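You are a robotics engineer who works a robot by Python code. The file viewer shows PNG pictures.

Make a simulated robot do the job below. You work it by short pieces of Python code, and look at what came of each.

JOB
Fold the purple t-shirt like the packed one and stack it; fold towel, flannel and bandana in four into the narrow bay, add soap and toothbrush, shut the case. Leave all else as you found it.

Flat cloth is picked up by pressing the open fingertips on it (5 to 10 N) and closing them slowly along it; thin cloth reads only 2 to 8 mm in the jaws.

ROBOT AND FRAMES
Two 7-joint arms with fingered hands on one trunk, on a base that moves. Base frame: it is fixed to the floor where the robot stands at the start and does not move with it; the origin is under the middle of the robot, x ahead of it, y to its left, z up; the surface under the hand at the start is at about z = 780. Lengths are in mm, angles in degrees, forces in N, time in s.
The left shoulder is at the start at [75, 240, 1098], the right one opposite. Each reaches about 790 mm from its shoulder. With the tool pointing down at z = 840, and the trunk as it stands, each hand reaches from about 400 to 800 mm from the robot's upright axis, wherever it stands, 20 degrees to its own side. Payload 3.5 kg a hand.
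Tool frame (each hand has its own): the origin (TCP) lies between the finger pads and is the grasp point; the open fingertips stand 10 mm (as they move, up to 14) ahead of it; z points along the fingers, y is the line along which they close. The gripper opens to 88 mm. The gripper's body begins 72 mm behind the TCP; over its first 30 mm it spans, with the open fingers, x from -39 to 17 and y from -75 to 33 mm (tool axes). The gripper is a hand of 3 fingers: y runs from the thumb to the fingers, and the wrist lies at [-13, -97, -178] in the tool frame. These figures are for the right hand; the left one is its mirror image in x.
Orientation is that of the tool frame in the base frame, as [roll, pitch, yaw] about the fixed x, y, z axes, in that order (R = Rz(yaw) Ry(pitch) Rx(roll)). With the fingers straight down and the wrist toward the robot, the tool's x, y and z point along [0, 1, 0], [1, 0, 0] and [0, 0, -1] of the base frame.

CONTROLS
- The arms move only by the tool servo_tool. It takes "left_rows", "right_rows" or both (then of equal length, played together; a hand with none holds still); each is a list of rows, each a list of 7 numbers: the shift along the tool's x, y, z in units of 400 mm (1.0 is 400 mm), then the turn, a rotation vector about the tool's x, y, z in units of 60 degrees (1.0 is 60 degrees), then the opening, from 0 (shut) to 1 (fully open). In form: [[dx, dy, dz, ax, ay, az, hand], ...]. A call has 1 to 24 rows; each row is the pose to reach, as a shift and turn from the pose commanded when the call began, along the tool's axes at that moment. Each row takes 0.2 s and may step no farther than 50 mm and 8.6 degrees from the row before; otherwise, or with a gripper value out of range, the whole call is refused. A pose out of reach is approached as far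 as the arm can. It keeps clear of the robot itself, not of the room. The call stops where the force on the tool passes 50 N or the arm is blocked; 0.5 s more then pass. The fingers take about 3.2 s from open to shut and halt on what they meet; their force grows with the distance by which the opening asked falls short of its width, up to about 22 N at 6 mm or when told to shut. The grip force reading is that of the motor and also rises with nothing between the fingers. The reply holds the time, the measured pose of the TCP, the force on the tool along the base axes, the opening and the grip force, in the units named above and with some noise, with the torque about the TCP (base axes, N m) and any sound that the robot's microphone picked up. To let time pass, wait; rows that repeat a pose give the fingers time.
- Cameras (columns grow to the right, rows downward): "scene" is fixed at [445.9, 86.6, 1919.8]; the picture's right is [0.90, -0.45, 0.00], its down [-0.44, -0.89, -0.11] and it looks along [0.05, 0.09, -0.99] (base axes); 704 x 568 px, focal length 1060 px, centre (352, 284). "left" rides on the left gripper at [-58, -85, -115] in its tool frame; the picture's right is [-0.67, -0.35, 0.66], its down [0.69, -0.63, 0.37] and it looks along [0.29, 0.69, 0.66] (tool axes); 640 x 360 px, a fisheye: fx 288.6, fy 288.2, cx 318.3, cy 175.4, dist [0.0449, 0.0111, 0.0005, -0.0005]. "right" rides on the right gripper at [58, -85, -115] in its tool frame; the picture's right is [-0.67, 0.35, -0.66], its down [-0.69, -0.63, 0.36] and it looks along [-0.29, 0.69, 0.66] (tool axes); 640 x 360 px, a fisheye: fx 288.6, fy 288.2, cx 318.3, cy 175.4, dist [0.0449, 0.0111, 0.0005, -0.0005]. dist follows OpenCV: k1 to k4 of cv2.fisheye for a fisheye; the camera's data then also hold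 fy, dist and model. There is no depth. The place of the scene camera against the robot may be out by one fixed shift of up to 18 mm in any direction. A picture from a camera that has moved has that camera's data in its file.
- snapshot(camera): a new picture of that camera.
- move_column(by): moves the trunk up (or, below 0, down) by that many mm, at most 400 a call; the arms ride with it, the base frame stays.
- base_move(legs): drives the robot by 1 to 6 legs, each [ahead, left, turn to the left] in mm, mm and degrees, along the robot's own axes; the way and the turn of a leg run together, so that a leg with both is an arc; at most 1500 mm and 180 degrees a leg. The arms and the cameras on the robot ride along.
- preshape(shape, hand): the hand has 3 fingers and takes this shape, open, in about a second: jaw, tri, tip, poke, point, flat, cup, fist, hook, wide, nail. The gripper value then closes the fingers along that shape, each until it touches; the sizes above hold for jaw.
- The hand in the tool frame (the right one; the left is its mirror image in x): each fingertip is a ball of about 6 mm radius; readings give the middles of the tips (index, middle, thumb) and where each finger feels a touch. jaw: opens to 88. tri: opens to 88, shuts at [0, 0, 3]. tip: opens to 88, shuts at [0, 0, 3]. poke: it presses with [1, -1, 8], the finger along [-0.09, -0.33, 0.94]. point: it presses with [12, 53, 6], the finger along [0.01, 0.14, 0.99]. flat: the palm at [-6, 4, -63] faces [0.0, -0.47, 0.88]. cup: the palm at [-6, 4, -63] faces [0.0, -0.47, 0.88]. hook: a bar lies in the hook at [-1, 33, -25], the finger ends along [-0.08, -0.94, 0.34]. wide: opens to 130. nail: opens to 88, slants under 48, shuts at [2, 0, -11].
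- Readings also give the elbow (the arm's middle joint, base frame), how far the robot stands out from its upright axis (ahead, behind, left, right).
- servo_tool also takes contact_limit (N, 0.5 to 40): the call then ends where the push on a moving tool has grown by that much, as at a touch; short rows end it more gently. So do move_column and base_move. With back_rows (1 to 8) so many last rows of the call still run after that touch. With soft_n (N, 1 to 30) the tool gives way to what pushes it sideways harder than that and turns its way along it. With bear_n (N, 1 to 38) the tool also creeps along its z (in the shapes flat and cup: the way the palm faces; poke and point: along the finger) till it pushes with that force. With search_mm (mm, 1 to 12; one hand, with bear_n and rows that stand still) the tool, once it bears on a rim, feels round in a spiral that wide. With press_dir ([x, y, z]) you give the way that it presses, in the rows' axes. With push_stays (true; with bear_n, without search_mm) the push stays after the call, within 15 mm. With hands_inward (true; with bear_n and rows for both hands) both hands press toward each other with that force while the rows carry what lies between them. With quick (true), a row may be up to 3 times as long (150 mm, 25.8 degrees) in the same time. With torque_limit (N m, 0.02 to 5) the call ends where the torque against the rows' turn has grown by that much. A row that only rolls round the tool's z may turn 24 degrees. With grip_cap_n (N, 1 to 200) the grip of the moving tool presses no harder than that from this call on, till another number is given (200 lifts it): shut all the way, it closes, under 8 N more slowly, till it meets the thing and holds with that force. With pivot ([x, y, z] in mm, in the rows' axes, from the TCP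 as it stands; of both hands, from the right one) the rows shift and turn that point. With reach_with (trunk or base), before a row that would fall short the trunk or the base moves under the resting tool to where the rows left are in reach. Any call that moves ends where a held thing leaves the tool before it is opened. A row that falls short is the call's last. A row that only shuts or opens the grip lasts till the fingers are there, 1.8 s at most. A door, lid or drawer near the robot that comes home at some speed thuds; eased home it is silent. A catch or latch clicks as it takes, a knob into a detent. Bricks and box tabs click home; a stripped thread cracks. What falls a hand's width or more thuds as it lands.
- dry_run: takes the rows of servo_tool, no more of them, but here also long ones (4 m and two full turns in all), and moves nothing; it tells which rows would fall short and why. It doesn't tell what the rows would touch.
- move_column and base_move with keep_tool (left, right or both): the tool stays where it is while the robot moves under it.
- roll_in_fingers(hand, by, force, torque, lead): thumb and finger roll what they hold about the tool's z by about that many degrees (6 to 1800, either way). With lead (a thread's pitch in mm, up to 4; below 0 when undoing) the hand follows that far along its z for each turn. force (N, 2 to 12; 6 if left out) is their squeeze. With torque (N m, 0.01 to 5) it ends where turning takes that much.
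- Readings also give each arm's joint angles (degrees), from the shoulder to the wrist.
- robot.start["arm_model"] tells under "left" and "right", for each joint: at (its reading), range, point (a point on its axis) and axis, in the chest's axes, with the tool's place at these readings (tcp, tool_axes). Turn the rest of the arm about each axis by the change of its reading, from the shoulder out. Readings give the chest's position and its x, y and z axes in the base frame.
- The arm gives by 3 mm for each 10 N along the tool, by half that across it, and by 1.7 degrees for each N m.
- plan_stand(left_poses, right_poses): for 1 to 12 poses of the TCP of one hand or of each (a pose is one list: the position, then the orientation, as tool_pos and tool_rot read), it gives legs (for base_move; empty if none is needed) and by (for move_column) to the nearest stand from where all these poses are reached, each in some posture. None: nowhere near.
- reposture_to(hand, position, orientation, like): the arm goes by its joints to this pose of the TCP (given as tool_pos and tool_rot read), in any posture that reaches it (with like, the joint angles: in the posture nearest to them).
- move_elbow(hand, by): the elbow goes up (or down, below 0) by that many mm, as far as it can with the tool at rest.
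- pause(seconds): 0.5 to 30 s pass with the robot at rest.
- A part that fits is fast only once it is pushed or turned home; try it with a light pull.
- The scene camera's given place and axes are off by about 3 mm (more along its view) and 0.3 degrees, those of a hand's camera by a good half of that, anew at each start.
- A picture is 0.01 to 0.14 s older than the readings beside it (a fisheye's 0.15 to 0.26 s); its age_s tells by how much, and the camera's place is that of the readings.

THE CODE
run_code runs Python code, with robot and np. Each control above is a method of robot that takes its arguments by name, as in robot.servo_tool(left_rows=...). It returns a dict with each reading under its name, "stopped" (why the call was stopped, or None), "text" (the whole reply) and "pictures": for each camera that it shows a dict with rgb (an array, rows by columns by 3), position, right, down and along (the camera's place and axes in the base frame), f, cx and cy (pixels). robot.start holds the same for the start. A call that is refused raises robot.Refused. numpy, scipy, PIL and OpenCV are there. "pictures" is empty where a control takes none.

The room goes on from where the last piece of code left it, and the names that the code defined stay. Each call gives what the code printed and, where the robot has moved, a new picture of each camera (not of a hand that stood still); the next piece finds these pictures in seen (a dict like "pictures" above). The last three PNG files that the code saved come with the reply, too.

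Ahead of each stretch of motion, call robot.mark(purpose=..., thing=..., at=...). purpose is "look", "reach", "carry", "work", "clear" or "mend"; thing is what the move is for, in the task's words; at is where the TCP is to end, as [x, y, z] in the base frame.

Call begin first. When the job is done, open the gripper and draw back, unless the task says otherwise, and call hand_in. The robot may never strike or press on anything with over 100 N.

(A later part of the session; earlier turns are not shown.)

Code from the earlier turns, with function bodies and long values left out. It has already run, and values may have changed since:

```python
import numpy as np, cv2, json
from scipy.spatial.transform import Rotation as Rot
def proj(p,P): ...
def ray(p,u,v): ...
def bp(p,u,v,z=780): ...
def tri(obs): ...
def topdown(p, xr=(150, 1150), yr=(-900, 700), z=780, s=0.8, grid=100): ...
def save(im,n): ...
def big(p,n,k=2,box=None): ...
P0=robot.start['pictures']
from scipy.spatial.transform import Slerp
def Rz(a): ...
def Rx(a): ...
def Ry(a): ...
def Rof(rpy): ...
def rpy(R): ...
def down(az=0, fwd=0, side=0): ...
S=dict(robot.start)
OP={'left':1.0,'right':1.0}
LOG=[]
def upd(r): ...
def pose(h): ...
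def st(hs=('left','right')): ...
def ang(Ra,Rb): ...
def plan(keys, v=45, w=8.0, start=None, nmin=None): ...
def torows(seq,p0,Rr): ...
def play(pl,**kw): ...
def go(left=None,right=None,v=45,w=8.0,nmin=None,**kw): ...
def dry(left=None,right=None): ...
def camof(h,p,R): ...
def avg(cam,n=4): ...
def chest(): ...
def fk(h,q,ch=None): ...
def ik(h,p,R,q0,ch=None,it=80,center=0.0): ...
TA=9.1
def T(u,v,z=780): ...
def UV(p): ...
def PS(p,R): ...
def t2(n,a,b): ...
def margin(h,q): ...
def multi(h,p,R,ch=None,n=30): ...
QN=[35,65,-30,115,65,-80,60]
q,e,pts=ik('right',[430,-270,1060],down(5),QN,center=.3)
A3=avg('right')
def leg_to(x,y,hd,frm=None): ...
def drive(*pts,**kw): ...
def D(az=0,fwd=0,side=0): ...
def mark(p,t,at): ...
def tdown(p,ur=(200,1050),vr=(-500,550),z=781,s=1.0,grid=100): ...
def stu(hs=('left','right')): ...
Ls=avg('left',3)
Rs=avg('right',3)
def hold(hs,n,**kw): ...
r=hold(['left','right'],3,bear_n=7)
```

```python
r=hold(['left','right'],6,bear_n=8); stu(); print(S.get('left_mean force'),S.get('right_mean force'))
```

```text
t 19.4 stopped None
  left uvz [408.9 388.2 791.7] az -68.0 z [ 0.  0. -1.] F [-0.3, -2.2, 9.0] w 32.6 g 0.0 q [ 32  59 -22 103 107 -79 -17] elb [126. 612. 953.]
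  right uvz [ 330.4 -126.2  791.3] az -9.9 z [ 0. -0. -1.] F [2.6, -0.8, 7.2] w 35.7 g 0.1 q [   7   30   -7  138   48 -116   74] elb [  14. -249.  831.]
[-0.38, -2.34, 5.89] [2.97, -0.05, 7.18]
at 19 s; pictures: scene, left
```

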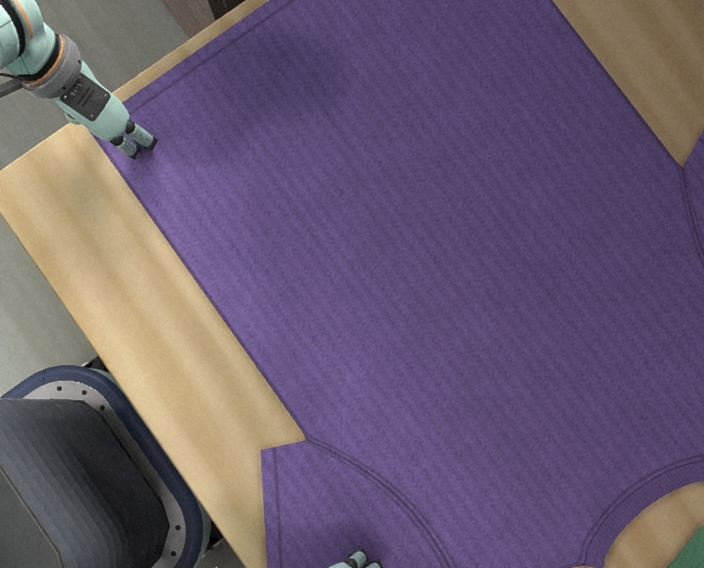

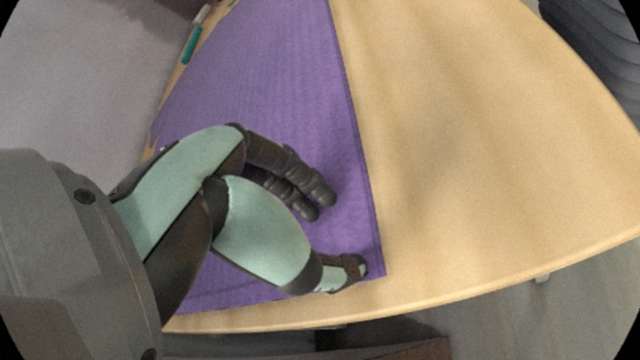

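```python
def pinch(hs,shift=0.4,bear=8,n=None,extra=2,**kw):
    # shift: fraction of the opening by which the TCP goes toward the fingers (+y)
    pl={}; n=n or int(np.ceil(max(S[h+'_gripper_width'] for h in hs)/4.5))
    for h in hs:
        p,R=pose(h); w=S[h+'_gripper_width']; o=OP[h]; sh=shift[h] if isinstance(shift,dict) else shift
        pl[h]=[(p+R[:,1]*sh*w*j/n,R,o*(1-j/n)) for j in range(1,n+1)]; pl[h]+=[pl[h][-1]]*extra
    return play(pl,bear_n=bear,**kw)
mark('work','the purple t-shirt (pinch the near side)',T(345,-128,791))
pinch(['left','right']); stu()
pl_,pr_=UV(pose('left')[0]),UV(pose('right')[0])
go(left=[(T(pl_[0]+4,pl_[1],815),None,0)],right=[(T(pr_[0]+4,pr_[1],825),None,0)],v=12); stu()
```

```text
t 21.9 stopped None
  left uvz [414.  376.  790.1] az -68.0 z [ 0.01  0.   -1.  ] F [-0.6, -0.3, 8.2] w 4.4 g 22.2 q [ 33  57 -23 103 105 -79 -16] elb [134. 604. 949.]
  right uvz [ 344.  -128.1  790.2] az -9.8 z [ 0. -0. -1.] F [-0.2, 0.6, 7.7] w 8.8 g 21.9 q [   9   30   -7  136   49 -115   73] elb [  25. -249.  832.]
t 23.0 stopped None
  left uvz [418.5 376.2 811.4] az -68.0 z [ 0.  0. -1.] F [-2.0, -2.3, 0.5] w 1.4 g 22.1 q [ 36  59 -23 104 108 -80 -14] elb [141. 609. 962.]
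  right uvz [ 348.9 -128.7  822.1] az -9.9 z [ 0.  0. -1.] F [2.0, -1.6, 0.5] w 6.8 g 22.4 q [  13   28   -4  138   58 -127   78] elb [  50. -241.  830.]
at 23 s; pictures: scene, right, left
```

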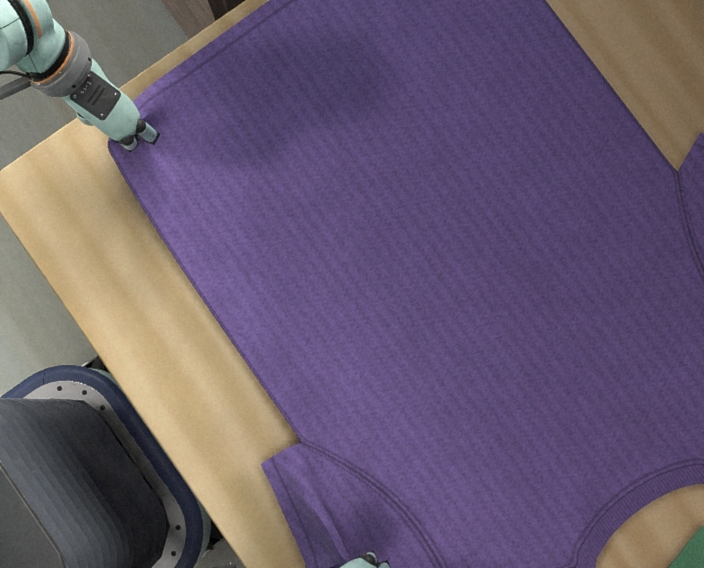

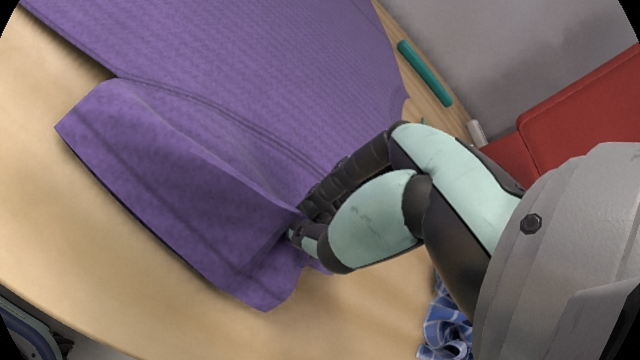

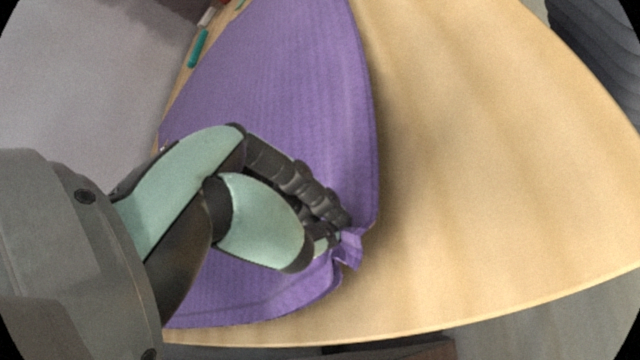

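```python
sc=seen['scene']
print([UV(bp(sc,*uv,782)) for uv in[(679,172),(545,0)]])
def arc(h,p1,H,n,R1=None,o=0,t0=0.0):
    p0,Ra=pose(h); R1=Ra if R1 is None else R1; sl=Slerp([0,1],Rot.from_matrix([Ra,R1])); out=[]
    for j in range(1,n+1):
        t=j/n; th=t0+(np.pi-t0)*t; s=(np.cos(t0)-np.cos(th))/(np.cos(t0)+1)
        p=p0+(np.array(p1)-p0)*s; p[2]=p0[2]+(p1[2]-p0[2])*t+H*(np.sin(th)-np.sin(t0)*(1-t))
        out.append((p,sl(t).as_matrix(),o))
    return out
pl={'left':arc('left',T(590,376,808),62,20,t0=.3),'right':arc('right',T(652,-129,812),105,20,t0=.3)}
print([tuple(UV(p[0]).round()) for p in pl['right'][::3]])
r=robot.dry_run(**{h+'_rows':torows(pl[h],*pose(h)) for h in pl}); print(r['text'])
if 'every row' in r['text']:
    mark('work','the purple t-shirt (fold the near side in)',T(652,-129,812))
    play(pl); stu()
    save(tdown(avg('scene',2)),'a.png')
```

```text
[array([886.2,   5.4, 782. ]), array([883.4, 246.4, 782. ])]
[(np.float64(357.0), np.float64(-129.0), np.float64(837.0)), (np.float64(397.0), np.float64(-129.0), np.float64(875.0)), (np.float64(455.0), np.float64(-129.0), np.float64(899.0)), (np.float64(520.0), np.float64(-129.0), np.float64(905.0)), (np.float64(582.0), np.float64(-129.0), np.float64(893.0)), (np.float64(628.0), np.float64(-129.0), np.float64(864.0)), (np.float64(650.0), np.float64(-129.0), np.float64(826.0))]
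every row is in reach
left fingertips at the last pose, as now bent (base frame): [[518.0, 460.0, 806.0], [534.0, 463.0, 805.0], [525.0, 466.0, 809.0]]
right fingertips at the last pose, as now bent (base frame): [[673.0, -22.0, 808.0], [671.0, -34.0, 809.0], [661.0, -23.0, 811.0]]
t 30.6 stopped None
  left uvz [589.5 375.8 807.8] az -68.0 z [ 0.  0. -1.] F [-0.4, -2.4, 1.7] w 1.0 g 22.1 q [ 67  38 -29  46 110 -88 -38] elb [274. 489. 996.]
  right uvz [ 652.4 -129.3  810.7] az -9.9 z [ 0. -0. -1.] F [1.5, -0.2, 0.5] w 6.8 g 22.1 q [ 62  27 -14  57  42 -81  48] elb [ 270. -178.  955.]
at 31 s; pictures: scene, right, left, a.png
```

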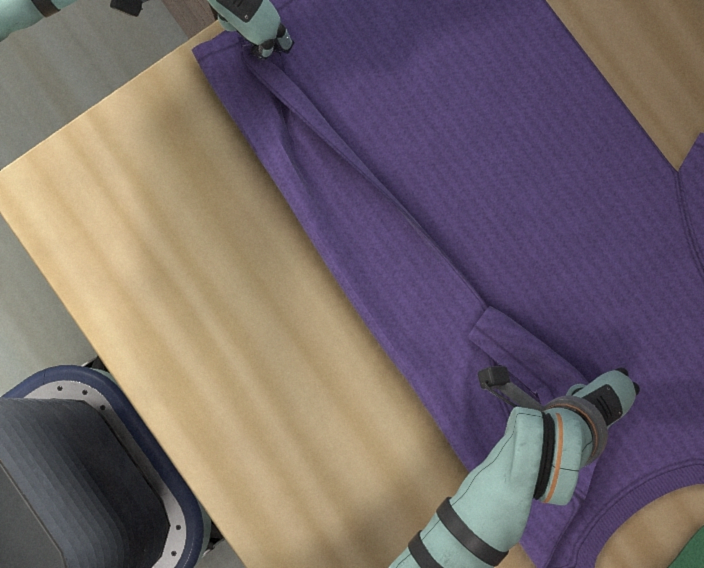

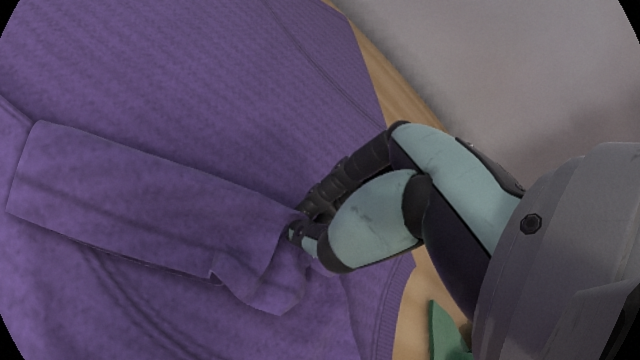

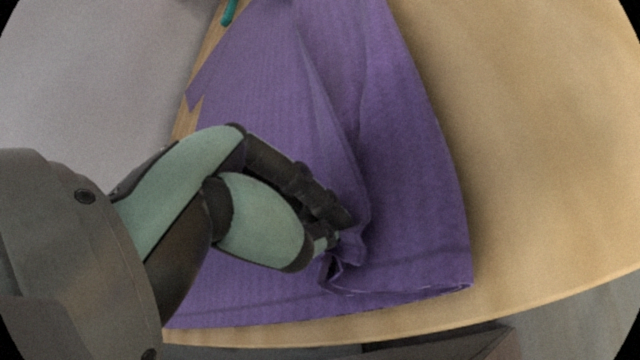

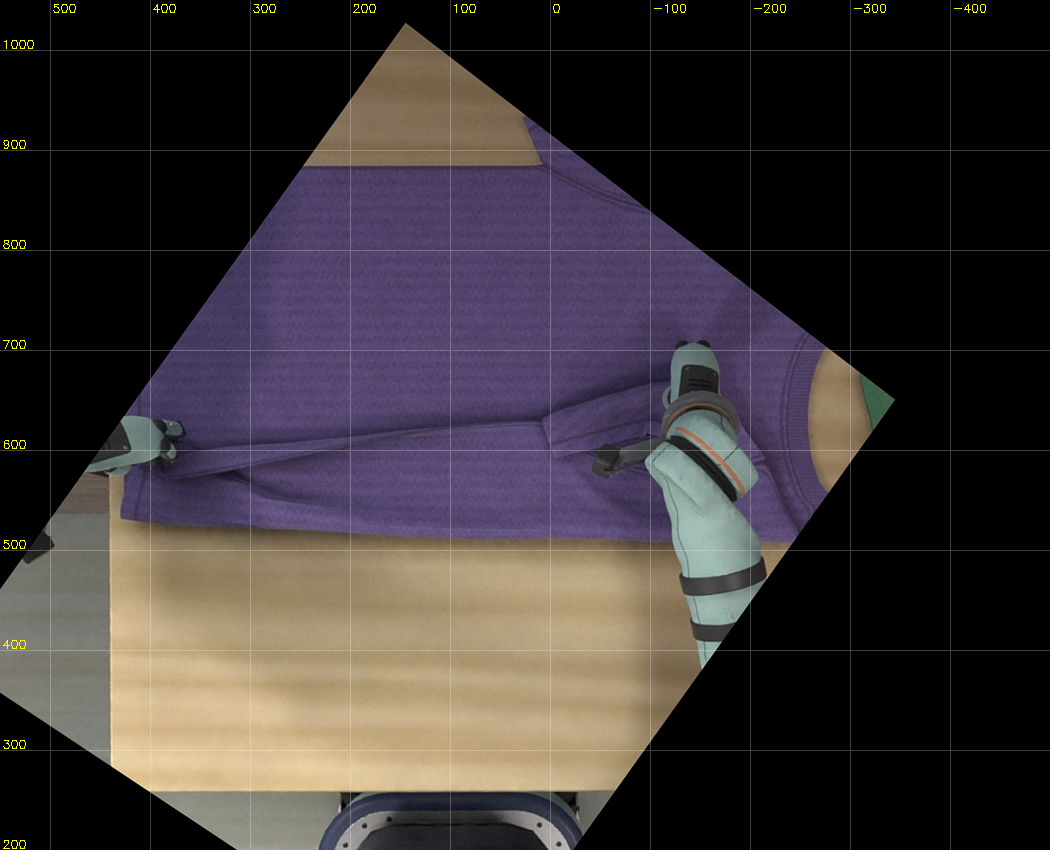

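```python
mark('work','the purple t-shirt (lay the near side down)',T(644,-129,801))
go(left=[(T(571,378,798),None,0)],right=[(T(643,-129,802),None,0)],v=8)
stu()
mark('clear','the purple t-shirt',T(640,-129,890))
go(left=[(T(569,384,798),None,.3),(T(572,386,825),None,.38),(T(590,386,890),None,.38)],right=[(T(640,-129,802),None,.35),(T(640,-129,828),None,.41),(T(650,-129,890),None,.41)],v=[10,14,35],nmin=[5,2,2])
stu()
save(tdown(avg('scene',2)),'a.png')
```

```text
t 31.6 stopped None
  left uvz [570.6 377.5 799.2] az -68.0 z [ 0.  0. -1.] F [1.2, 0.1, 3.5] w 1.0 g 21.8 q [ 62  41 -29  54 110 -87 -35] elb [257. 509. 981.]
  right uvz [ 642.7 -129.5  803. ] az -9.9 z [ 0. -0. -1.] F [1.4, 0.1, 0.9] w 6.8 g 21.9 q [ 59  27 -14  60  42 -82  49] elb [ 262. -183.  944.]
t 34.0 stopped None
  left uvz [590.4 387.1 889.5] az -68.0 z [ 0.  0. -1.] F [-0.7, -1.9, -0.1] w 33.0 g 0.1 q [ 72  44 -28  51 116 -97 -28] elb [ 278.  506. 1030.]
  right uvz [ 650.3 -129.5  889.5] az -9.9 z [ 0.  0. -1.] F [1.6, -0.7, 0.7] w 35.4 g 0.0 q [ 66  28  -9  63  48 -95  52] elb [ 282. -180.  977.]
at 34 s; pictures: scene, right, left, a.png
```

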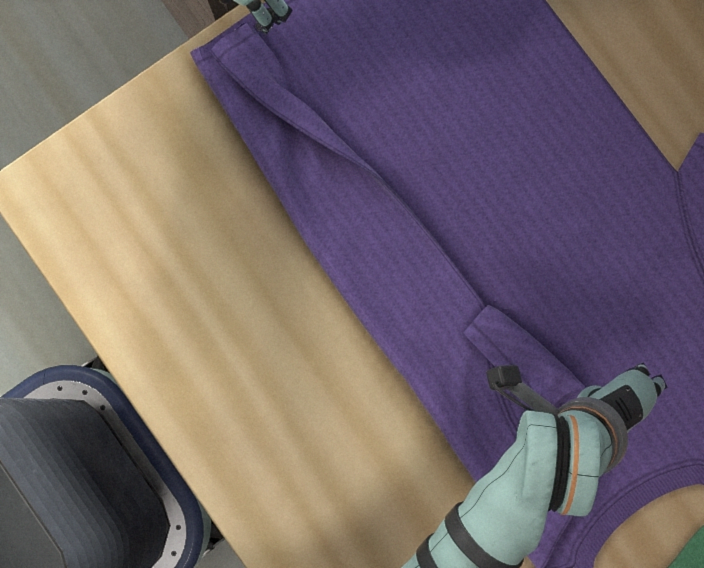

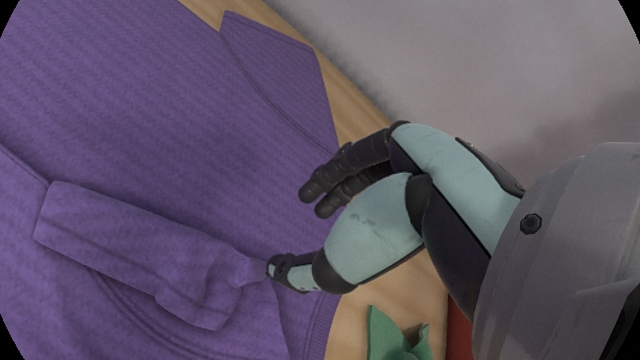

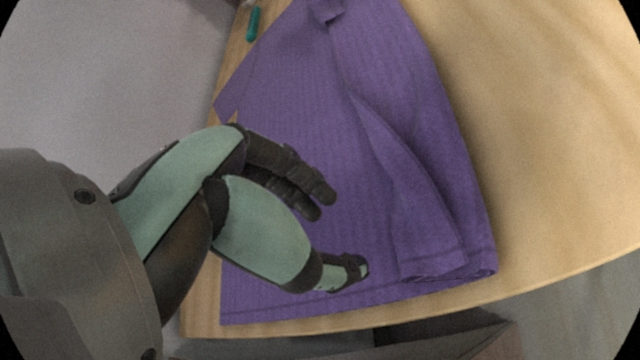

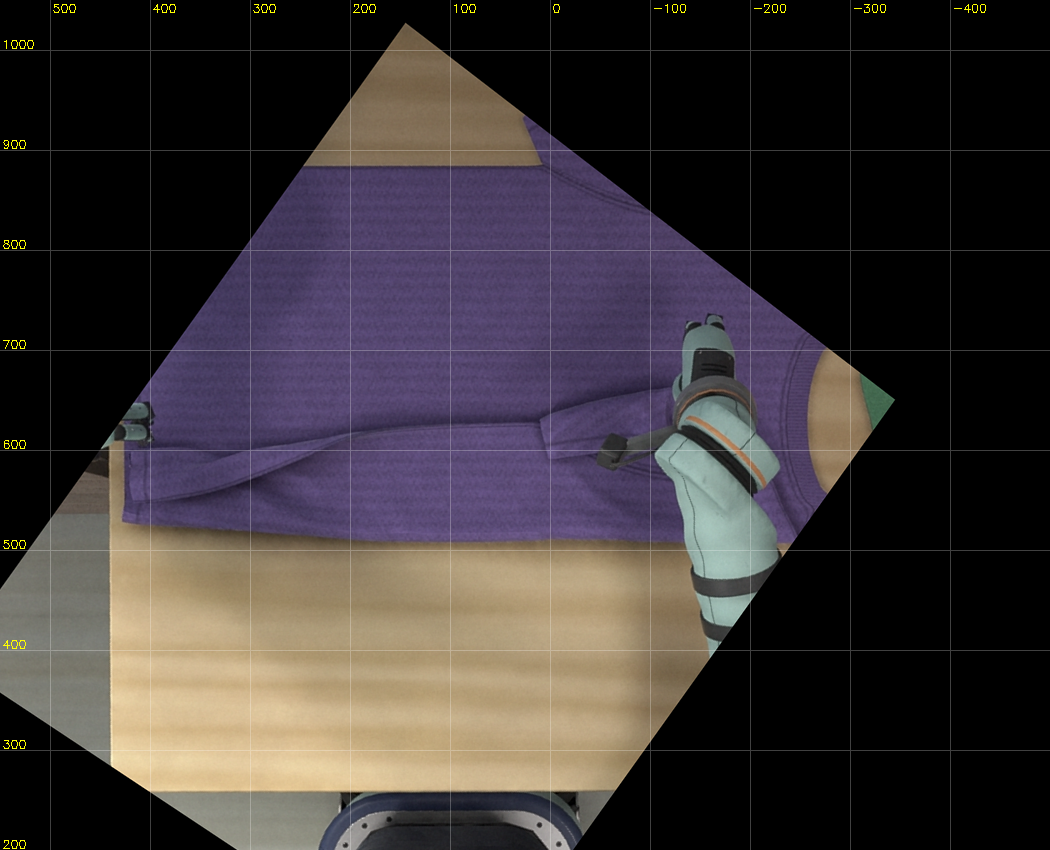

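```python
for ur in(900,920,940):
    r=robot.plan_stand(left_poses=[PS(T(857,405,790),D(0)),PS(T(708,405,800),D(0))],right_poses=[PS(T(ur,-125,790),D(0)),PS(T(650,-125,800),D(0))])
    print(ur,r['text'].replace('\n',' '))
save(tdown(seen['right'],(500,1080),(-350,250),s=1.8,grid=50),'a.png'); save(tdown(seen['left'],(450,1000),(100,500),s=1.8,grid=50),'b.png')
```

```text
900 legs: [[225.0, 0.0, 0.0]] by: -100.0
920 legs: [[225.0, 0.0, 0.0]] by: -100.0
940 legs: [[225.0, 0.0, 0.0]] by: -100.0
at 34 s; pictures: scene, a.png, b.png
```

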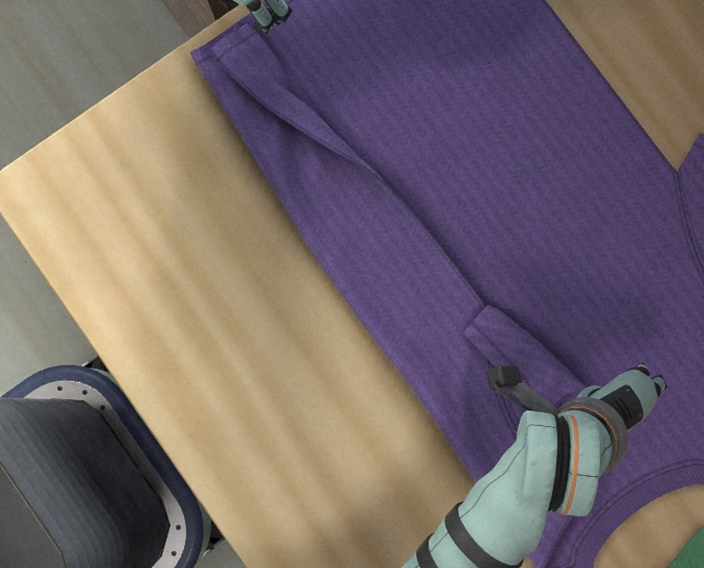

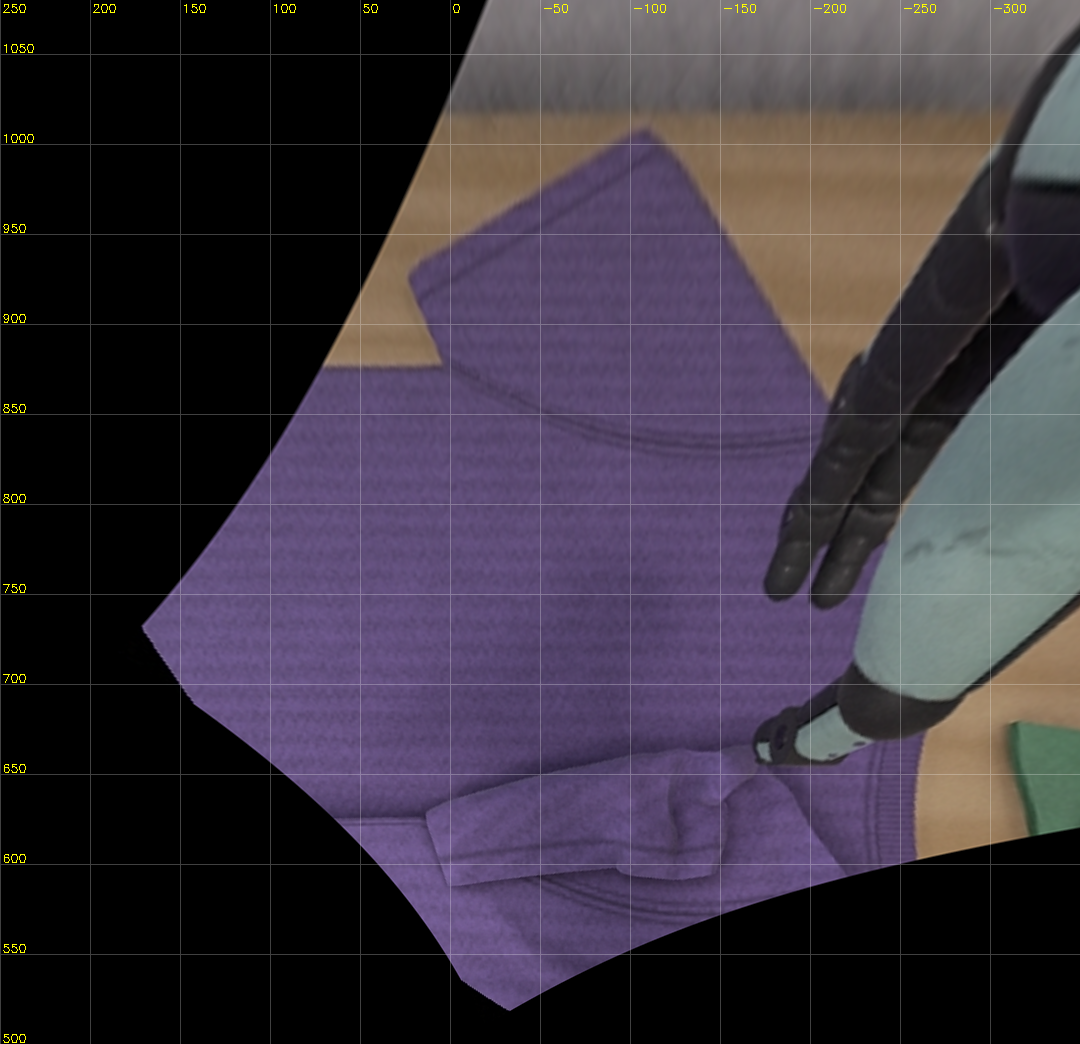

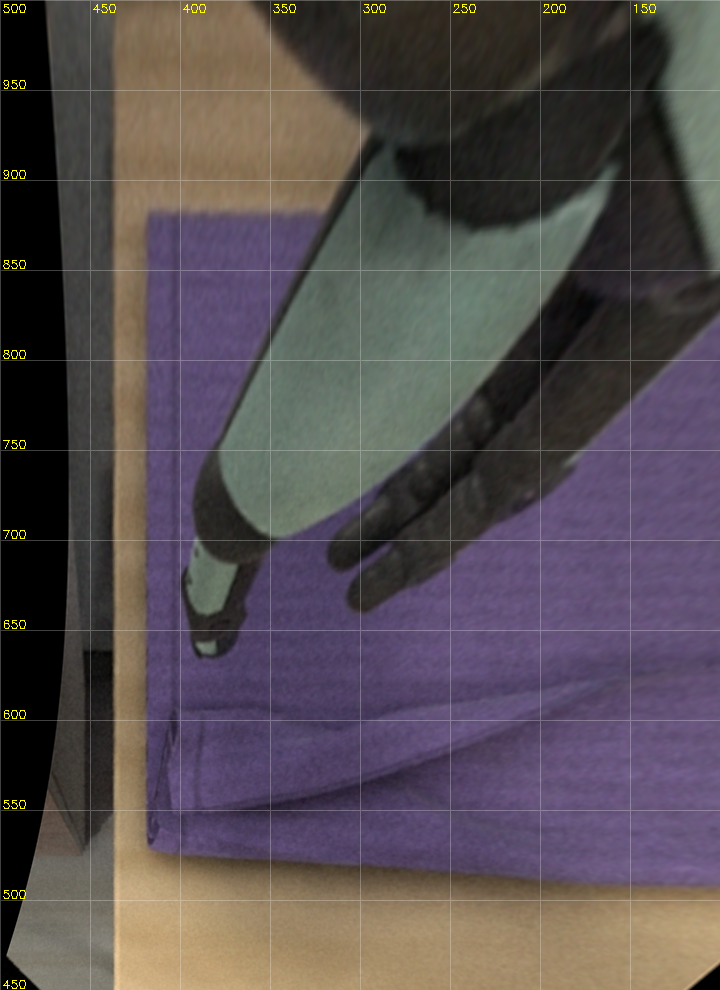

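```python
mark('reach','the purple t-shirt (far hem corner and sleeve)',T(925,-120,830))
drive((140,138,0)); stu()
r=upd(robot.move_column(by=-100,keep_tool='both')); print(r['text'][-420:]); stu()
```

```text
base uv [ 69.5 133. ] -0.4 stopped in leg 1: the robot was blocked (left hand on something outside, ahead, 1.07 m up); the commanded pose is now the measured one
t 41.2 stopped stopped in leg 1: the robot was blocked (left hand on something outside, ahead, 1.07 m up); the commanded pose is now the measured one
  left uvz [726.5 382.5 889.7] az -68.4 z [ 0.  0. -1.] F [-1.6, -1.3, 2.8] w 33.0 g 0.1 q [ 72  44 -28  51 116 -97 -28] elb [ 415.  505. 1030.]
  right uvz [ 782.6 -133.1  889.4] az -10.4 z [ 0. -0. -1.] F [0.8, -0.5, 1.1] w 35.4 g 0.1 q [ 66  28  -9  63  48 -95  52] elb [ 414. -181.  977.]
3, 3.8], [-9.5, 24.0, 3.7], [-0.1, -25.2, 2.0]]
right_joint angles: [79.2, 31.0, 1.8, 80.3, 62.4, -129.5, 65.9]
right_elbow: [496.0, -102.0, 878.0]
trunk travel left (down, up): [-84.0, 371.0]
robot x, y, heading: [47.6, 142.3, 8.7]
stands out: [770.0, 260.0, 490.0, 380.0]
chest position: [123.3, 157.2, 989.0]
chest axes: [[0.9228, 0.1437, -0.3576], [-0.154, 0.9881, -0.0004], [0.3532, 0.0554, 0.9339]]
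stops so far: 1
t 43.4 stopped None
  left uvz [726.1 382.9 891. ] az -68.4 z [ 0.  0. -1.] F [1.3, -1.3, 0.6] w 33.0 g 0.1 q [  84   58  -27   71  129 -108   -6] elb [446. 550. 953.]
  right uvz [ 782.4 -133.3  890.6] az -10.4 z [ 0.  0. -1.] F [0.6, -0.2, 1.4] w 35.4 g 0.0 q [  79   31    2   80   62 -130   66] elb [ 474. -179.  878.]
at 43 s; pictures: scene, right, left
```

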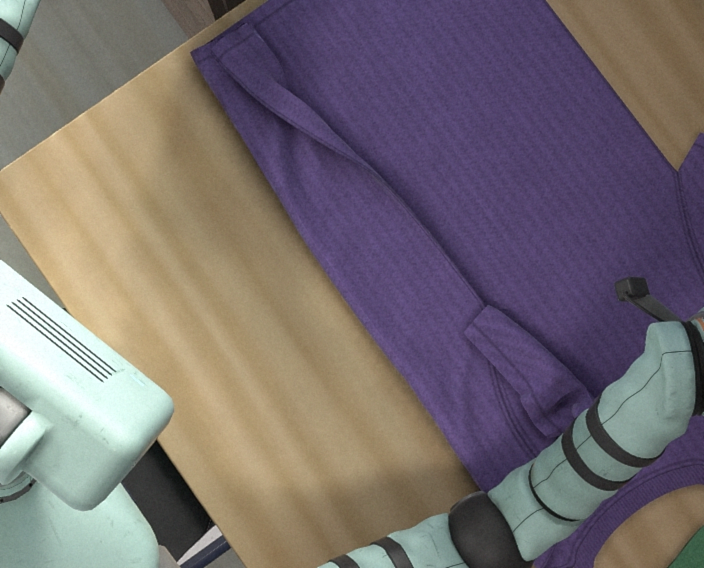

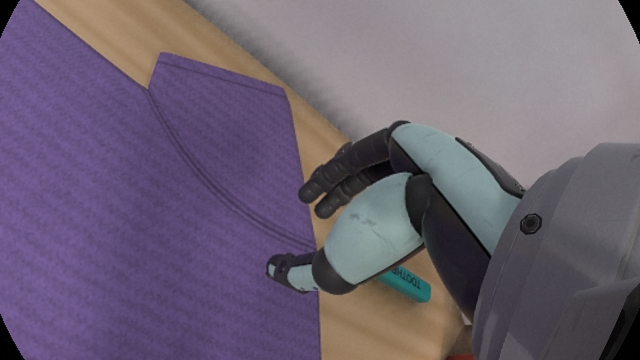

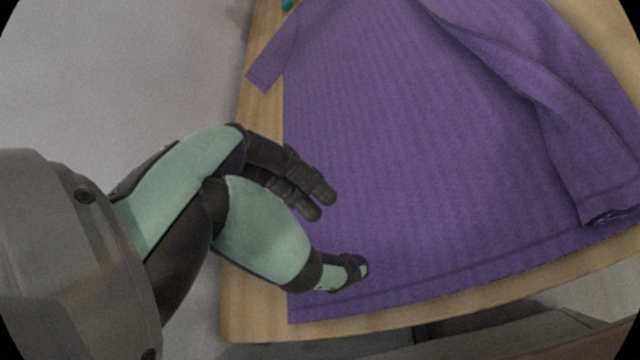

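```python
print(LOG[-2])
big(P0['left'],'a.png',2.4)
Lc=avg('left',4); im=Lc['rgb'].astype(float); save(cv2.resize((255*(im/255)**.7).astype(np.uint8),None,fx=2.4,fy=2.4,interpolation=cv2.INTER_CUBIC),'b.png')
for z in(500,600,700,780): print(z,UV(bp(P0['left'],195,302,z)),UV(bp(P0['left'],297,332,z)),UV(bp(P0['left'],275,287,z)))
print([UV(p).round() for p in fk('left',S['left_joint angles'])[2]])
```

```text
time: 41.2
left_tool_pos: [656.9, 492.6, 889.7]
left_tool_rot: [-179.9, -0.1, 30.7]
left_wrist_force: [-1.6, -1.3, 2.8]
left_wrist_torque: [0.2, -0.35, 0.01]
left_gripper_width: 33.0
left_gripper_force: 0.1
left_shape: jaw
left_fingertips: [[-5.8, 23.3, 2.9], [8.8, 23.2, 4.6], [0.1, -24.4, 3.7]]
left_joint angles: [71.5, 43.5, -28.5, 51.2, 116.2, -97.1, -27.7]
left_elbow: [330.0, 564.0, 1030.0]
right_tool_pos: [793.8, -7.7, 889.4]
right_tool_rot: [180.0, 0.0, 88.7]
right_wrist_force: [0.8, -0.5, 1.1]
right_wrist_torque: [0.04, 0.16, 0.03]
right_gripper_width: 35.4
right_gripper_force: 0.1
right_shape: jaw
right_fingertips: [[5.0, 24.3, 3.8], [-9.5, 24.0, 3.7], [-0.1, -25.2, 2.0]]
right_joint angles: [66.0, 28.2, -9.3, 63.1, 47.8, -95.4, 51.9]
right_elbow: [437.0, -113.0, 977.0]
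the left wrist leant on something, up to 8 N
trunk travel left (down, up): [-184.0, 271.0]
robot x, y, heading: [47.6, 142.3, 8.7]
stands out: [770.0, 260.0, 440.0, 380.0]
chest position: [75.3, 149.7, 1103.9]
chest axes: [[0.9686, 0.1509, -0.1975], [-0.154, 0.9881, -0.0003], [0.1951, 0.0307, 0.9803]]
stops so far: 1
stopped in leg 1: the robot was blocked (left hand on something outside, ahead, 1.07 m up); the commanded pose is now the measured one
500 [1192.8 1183.3  500. ] [738.5 717.6 500. ] [906.7 717.1 500. ]
600 [1061.9 1023.6  600. ] [682.8 635.1 600. ] [823.2 634.7 600. ]
700 [931.  863.9 700. ] [627.2 552.7 700. ] [739.7 552.3 700. ]
780 [826.2 736.2 780. ] [582.7 486.6 780. ] [672.9 486.3 780. ]
[array([182., 307., 977.]), array([206., 369., 986.]), array([273., 428., 971.]), array([448., 549., 953.]), array([538., 541., 985.]), array([ 698.,  476., 1073.]), array([ 711.,  445., 1029.])]
at 43 s; pictures: a.png, b.png
```

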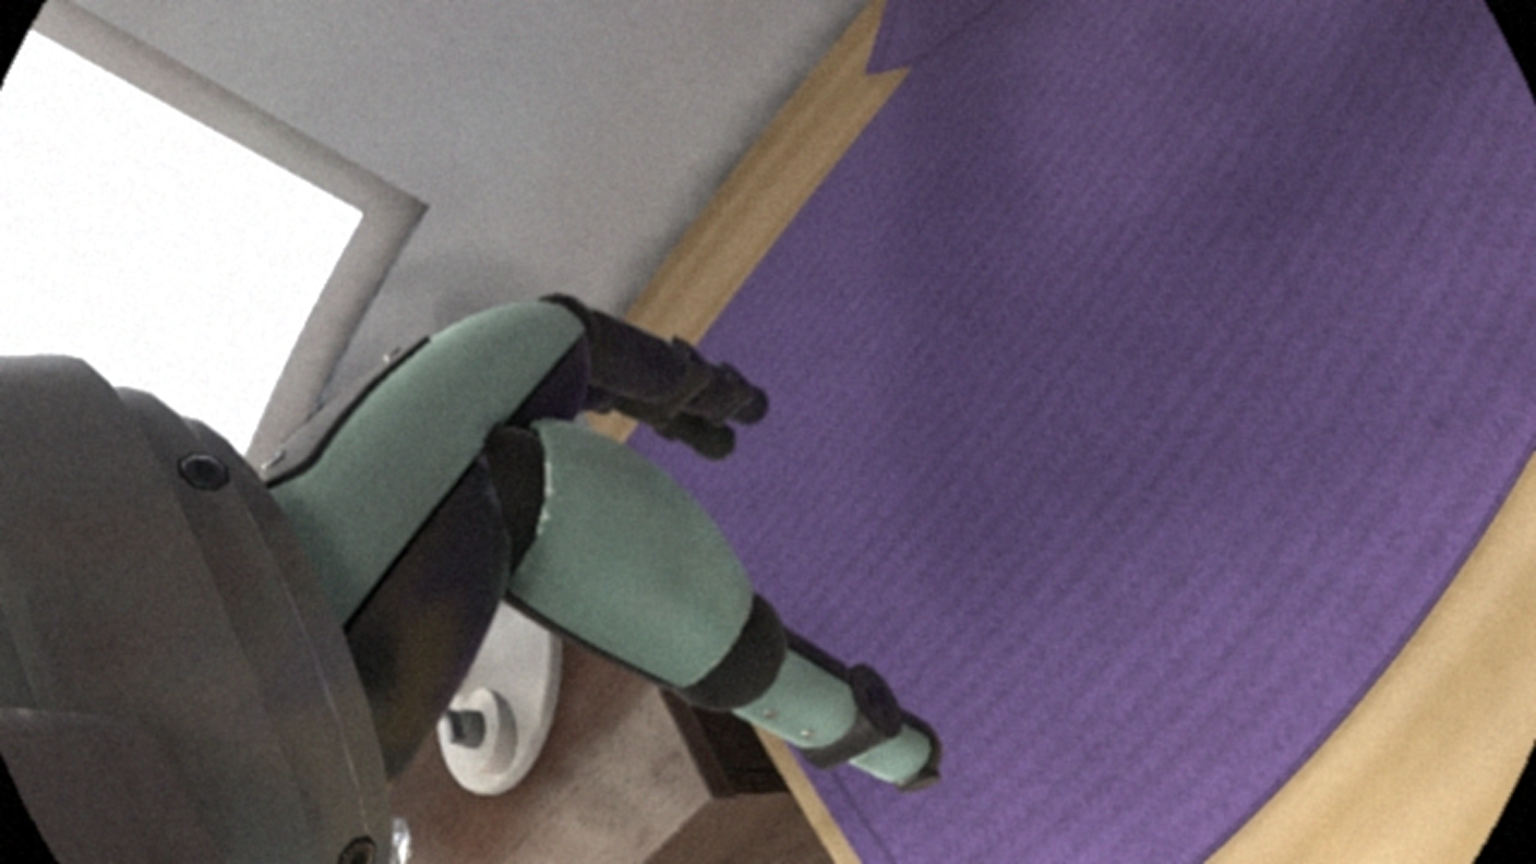

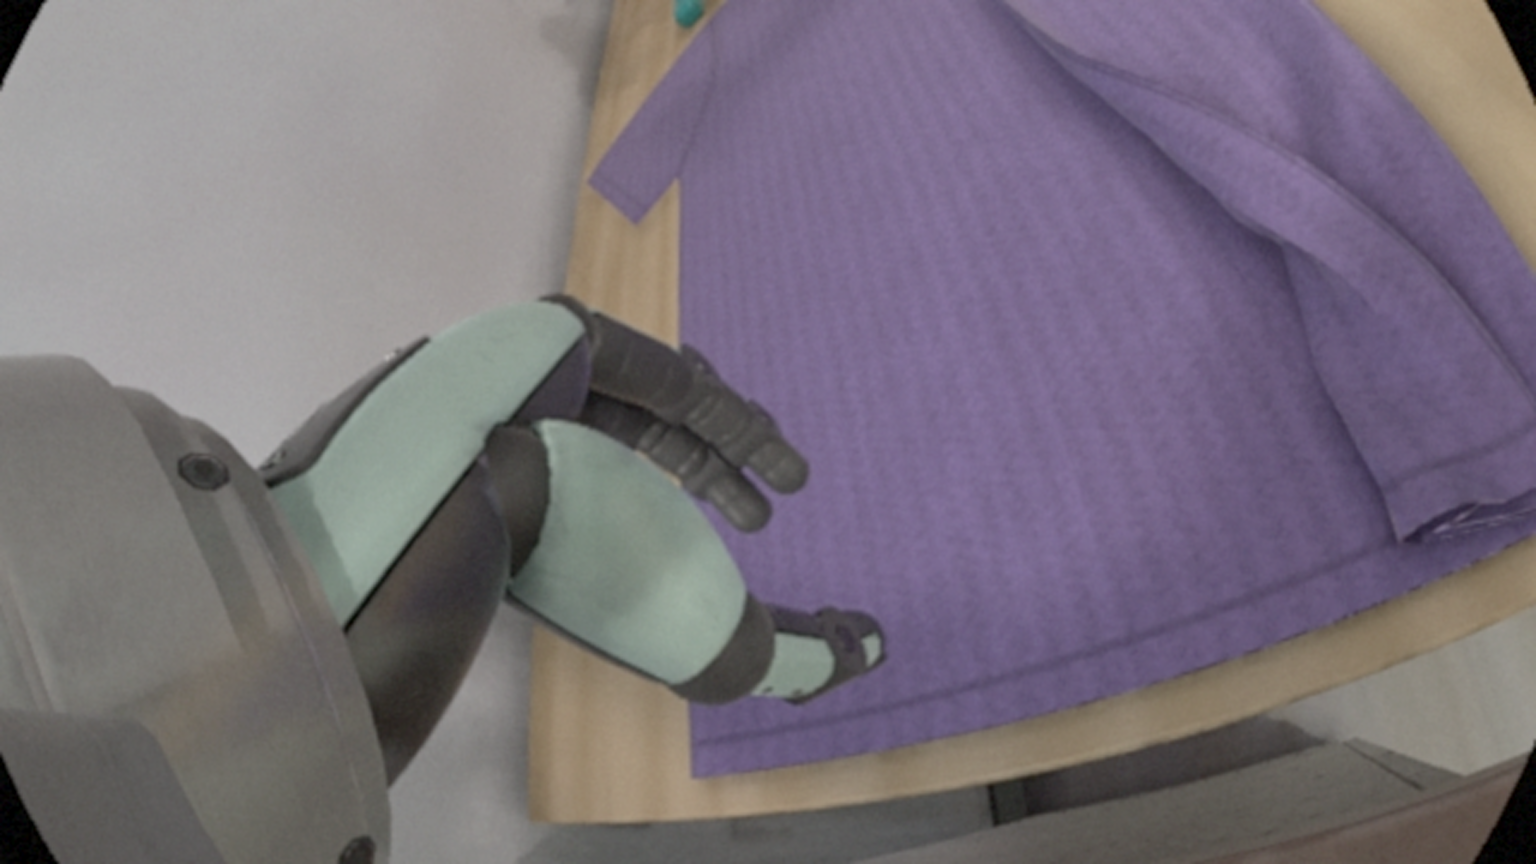

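```python
polyL=np.array([(0,140),(45,143),(105,192),(180,130),(238,115),(348,185),(330,222),(378,262),(340,302),(290,302),(220,258),(168,332),(170,360),(0,360)],np.float32)
def vis(h,p,R,pts):
    c=camof(h,p,R); out=[]
    for q in pts:
        u,v=proj(c,q); uu=u if h=='left' else 637-u
        ok=(5<u<635)and(5<v<355)and cv2.pointPolygonTest(polyL,(float(uu),float(v)),False)<0
        out.append((int(u),int(v),'+' if ok else '-'))
    return out
pts=[T(750,510,1070),T(750,500,950),T(826,736,780),T(850,500,950),T(600,480,800),T(800,600,1200)]
for az,fw,sd in[(0,0,0),(30,0,0),(20,25,0),(40,20,0),(20,25,25),(0,20,40),(30,10,30)]:
    p=T(680,330,930); R=D(az,fw,sd); q,e,pp=ik('left',p,R,S['left_joint angles'],center=.3)
    print(az,fw,sd,vis('left',p,R,pts),q.round(),round(e),UV(pp[3]).round(),UV(pp[5]).round())
```

```text
0 0 0 [(28, 246, '-'), (162, 276, '-'), (200, 321, '+'), (162, 201, '-'), (338, 412, '-'), (-73, 214, '-')] [  96.   69.  -49.  107.  102. -107.   92.] 0 [ 432.  570. 1018.] [ 583.  343. 1108.]
30 0 0 [(69, 135, '+'), (186, 181, '-'), (220, 208, '-'), (207, 104, '+'), (297, 344, '+'), (-14, 84, '-')] [ 109.   65.  -64.  105.  111. -127.  134.] 0 [ 451.  538. 1053.] [ 590.  292. 1108.]
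20 25 0 [(128, 167, '+'), (221, 229, '-'), (260, 290, '+'), (253, 171, '-'), (309, 418, '-'), (72, 123, '+')] [  86.   60.  -43.  123.   80. -137.  130.] 0 [449. 548. 958.] [ 522.  286. 1050.]
40 20 0 [(152, 113, '+'), (243, 174, '-'), (286, 216, '-'), (281, 112, '+'), (306, 356, '-'), (98, 62, '+')] [ 109.   60.  -69.  112.  110. -153.  168.] 0 [ 467.  515. 1044.] [ 555.  242. 1064.]
20 25 25 [(177, 199, '-'), (274, 226, '-'), (344, 261, '-'), (293, 160, '-'), (390, 385, '-'), (124, 173, '+')] [ 114.   56.  -80.  111.  109. -158.  153.] 0 [ 476.  492. 1059.] [ 553.  216. 1040.]
0 20 40 [(191, 269, '-'), (292, 273, '-'), (377, 302, '+'), (296, 209, '-'), (456, 401, '-'), (138, 261, '-')] [ 102.   55.  -66.  115.   96. -157.  124.] 0 [ 477.  505. 1010.] [ 540.  226. 1032.]
30 10 30 [(153, 189, '-'), (258, 195, '-'), (326, 199, '-'), (262, 119, '+'), (395, 324, '+'), (90, 169, '+')] [ 127.   51.  -93.   94.  126. -147.  143.] 0 [ 477.  452. 1107.] [ 612.  201. 1071.]
at 43 s; pictures: none, as the robot has not moved
```

```python
mark('mend','the obstacle left of the table',T(690,350,925))
go(left=[(T(700,355,905),D(-35),.36),(T(690,345,925),D(28,12),.34)]); stu(['left'])
Lc=avg('left',4); im=Lc['rgb'].astype(float); save(cv2.resize((255*(im/255)**.7).astype(np.uint8),None,fx=2.4,fy=2.4,interpolation=cv2.INTER_CUBIC),'b.png')
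```

```text
t 46.8 stopped None
  left uvz [690.1 345.4 923.4] az 28.3 z [ 0.17  0.13 -0.98] F [1.2, -1.7, 0.8] w 29.2 g 0.1 q [ 101   66  -58  112   97 -131  136] elb [ 446.  550. 1024.]
at 47 s; pictures: scene, left, b.png
```

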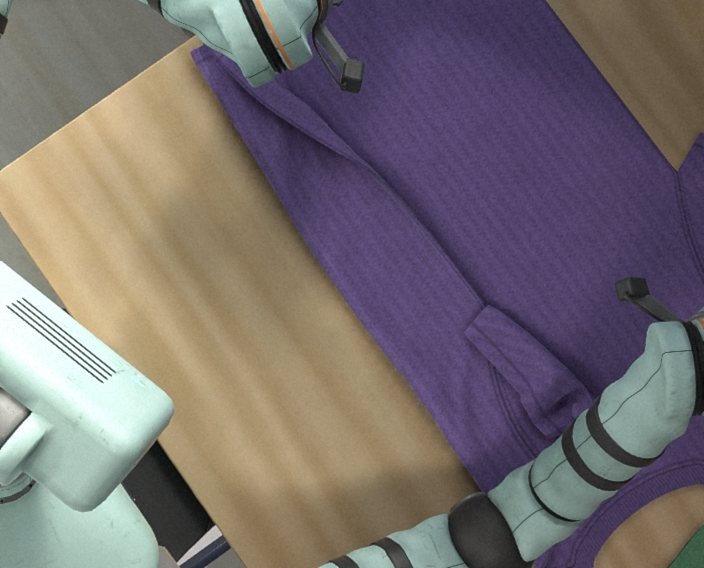

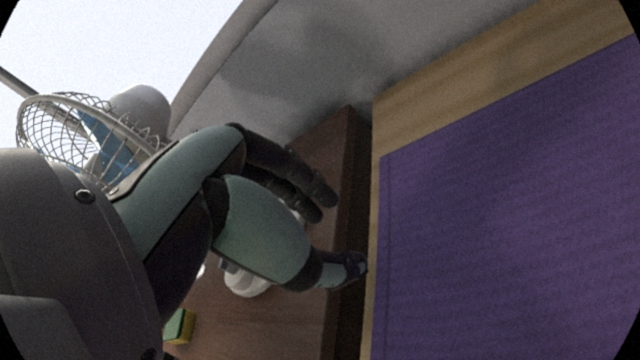

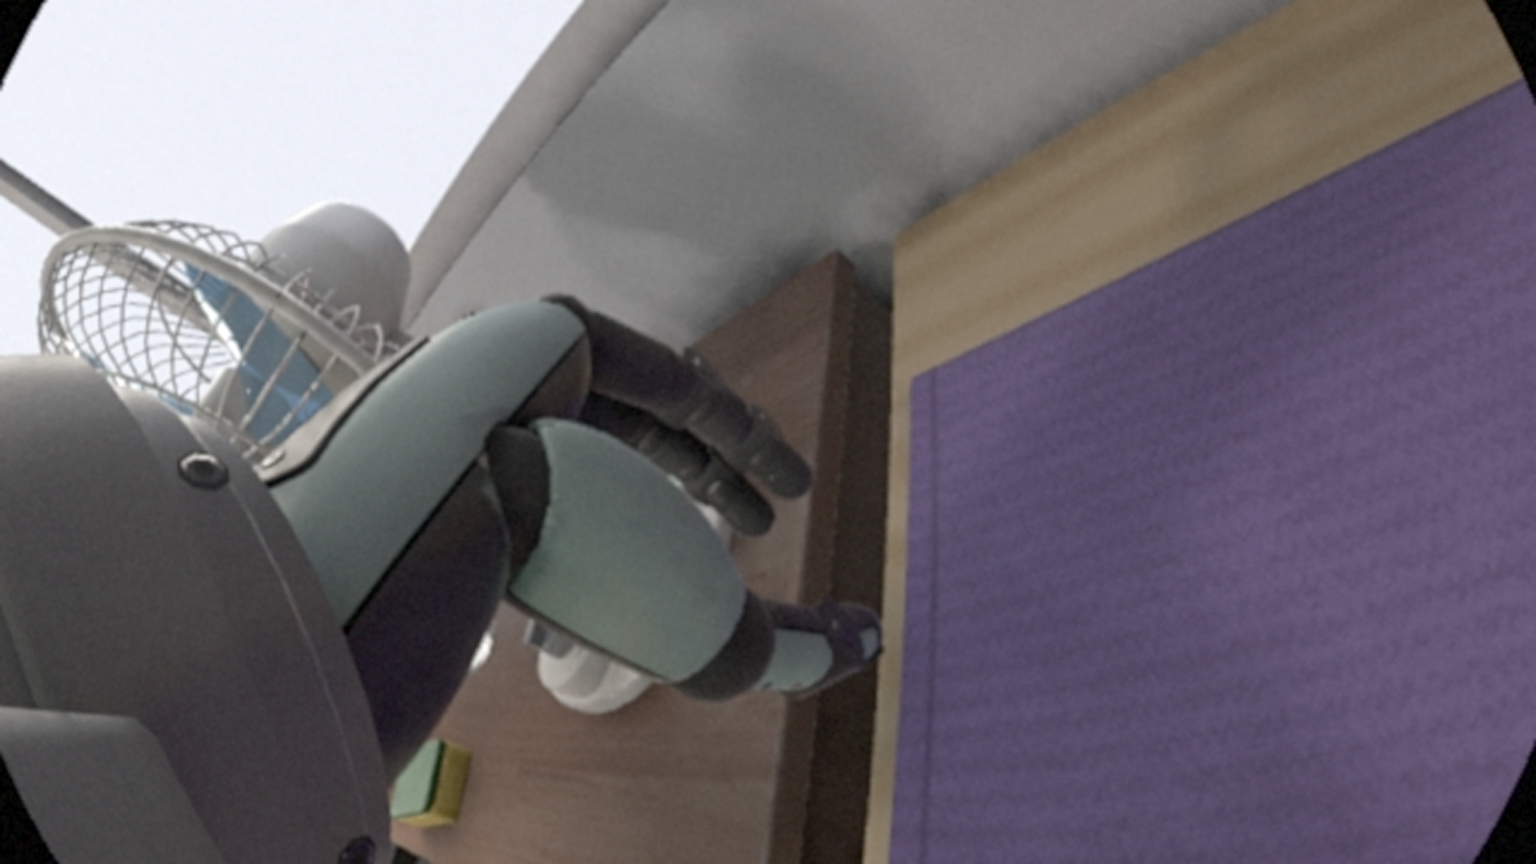

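```python
X,res=tri([(P0['left'],458/2.4,727/2.4),(Lc,533/2.4,632/2.4)]); print('knob',UV(X),res)
def bpu(p,px,py,u):
    d=ray(p,px,py); n=T(1,0,0); t=(u-p['position']@n)/(d@n); return UV(p['position']+t*d)
for u in(730,770):
    print(u,[tuple(int(a) for a in bpu(Lc,a/2.4,b/2.4,u)[1:]) for a,b in[(43,310),(55,250),(100,232),(180,250),(250,290),(310,330),(380,372)]])
print('cabinet back corner',bpu(Lc,838/2.4,250/2.4,1010))
for z in(720,760,800): print(z,UV(bp(Lc,775/2.4,850/2.4,z)),UV(bp(Lc,838/2.4,250/2.4,z)),UV(bp(sc,207,0,z)))
print('hem corner',UV(bp(Lc,912/2.4,378/2.4,782)))
CHrel=(Rz(-8.7)@(chest()[0]-np.array([47.6,142.3,0])),Rz(-8.7)@chest()[1]); print(CHrel)
def chat(u,v,hd,rel=None):
    rel=rel or CHrel; p=T(u,v,0); return p+Rz(hd+TA)@rel[0],Rz(hd+TA)@rel[1]
for bu,bv in[(110,100),(135,100)]:
  for h,lst in[('left',[(T(857,402,790),D(12)),(T(775,402,850),D(12)),(T(705,402,800),D(12))]),('right',[(T(930,-122,790),D(0)),(T(950,-122,790),D(0)),(T(775,-122,900),D(0)),(T(630,-122,800),D(0))])]:
    q=S[h+'_joint angles']
    for p,R in lst:
        q,e,pp=ik(h,p,R,q,chat(bu,bv,0),center=.3); print(bu,h,UV(p),q.round(),round(e),UV(pp[3]).round(),UV(pp[5]).round())
```

```text
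knob [728.3 621.1 862.2] [0.7 0.7]
730 [(549, 1151), (491, 1137), (460, 1115), (440, 1084), (438, 1058), (439, 1037), (439, 1012)]
770 [(663, 1202), (583, 1182), (540, 1151), (514, 1108), (511, 1074), (512, 1044), (512, 1010)]
cabinet back corner [1010.   472.5  798.2]
720 [633.7 545.5 720. ] [1147.9  554.   720. ] [584.7 489.5 720. ]
760 [632.3 504.9 760. ] [1077.3  512.4  760. ] [580.3 473.7 760. ]
800 [630.9 464.4 800. ] [1006.8  470.6  800. ] [576.  457.9 800. ]
hem corner [874.2 419.6 782. ]
(array([ 77.16649676,   3.16413935, 988.9       ]), array([[ 9.33819489e-01, -2.76724208e-03,  3.57713589e-01],
       [ 2.47821269e-03,  1.00002498e+00,  1.30698745e-03],
       [-3.57700000e-01, -3.00000000e-04,  9.33800000e-01]]))
110 left [857. 402. 790.] [ 84.  55. -48.  68.  75. -82.  66.] 0 [495. 502. 939.] [760. 394. 968.]
110 left [775. 402. 850.] [ 82.  71. -46.  95.  86. -94.  82.] 0 [449. 560. 974.] [ 678.  394. 1028.]
110 left [705. 402. 800.] [ 72.  80. -47. 114.  81. -89.  93.] 0 [402. 595. 973.] [608. 394. 978.]
110 right [ 930. -122.  790.] [ 96.  26. -13.  25.  47. -73.  27.] 0 [ 547. -151.  948.] [ 833. -135.  968.]
110 right [ 950. -122.  790.] [105.  24. -20.   5.  50. -60.  18.] 13 [ 549. -142.  966.] [ 837. -134.  966.]
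110 right [ 775. -122.  900.] [ 119.   27.   -2.    5.   52. -108.   33.] 107 [ 541. -129. 1073.] [ 825. -137. 1116.]
110 right [ 630. -122.  800.] [ 107.   24.    1.    5.   60. -123.   39.] 217 [ 550. -132. 1010.] [ 837. -142.  996.]
135 left [857. 402. 790.] [ 81.  60. -48.  78.  76. -84.  72.] 0 [504. 523. 939.] [760. 394. 968.]
135 left [775. 402. 850.] [ 81.  75. -46. 102.  88. -94.  86.] 0 [458. 574. 981.] [ 678.  394. 1028.]
135 left [705. 402. 800.] [ 70.  84. -47. 120.  81. -88.  96.] 0 [412. 604. 983.] [608. 394. 978.]
135 right [ 930. -122.  790.] [ 86.  28. -11.  47.  50. -86.  38.] 0 [ 558. -180.  900.] [ 833. -135.  968.]
135 right [ 950. -122.  790.] [ 93.  27. -13.  31.  49. -77.  30.] 0 [ 569. -160.  934.] [ 853. -135.  968.]
135 right [ 775. -122.  900.] [  73.   38.   -5.  101.   89. -144.   84.] 0 [ 524. -247.  863.] [ 678. -135. 1078.]
135 right [ 630. -122.  800.] [  47.   55.  -13.  137.   90. -131.  101.] 0 [ 416. -351.  830.] [ 533. -135.  978.]
at 47 s; pictures: none, as the robot has not moved
```

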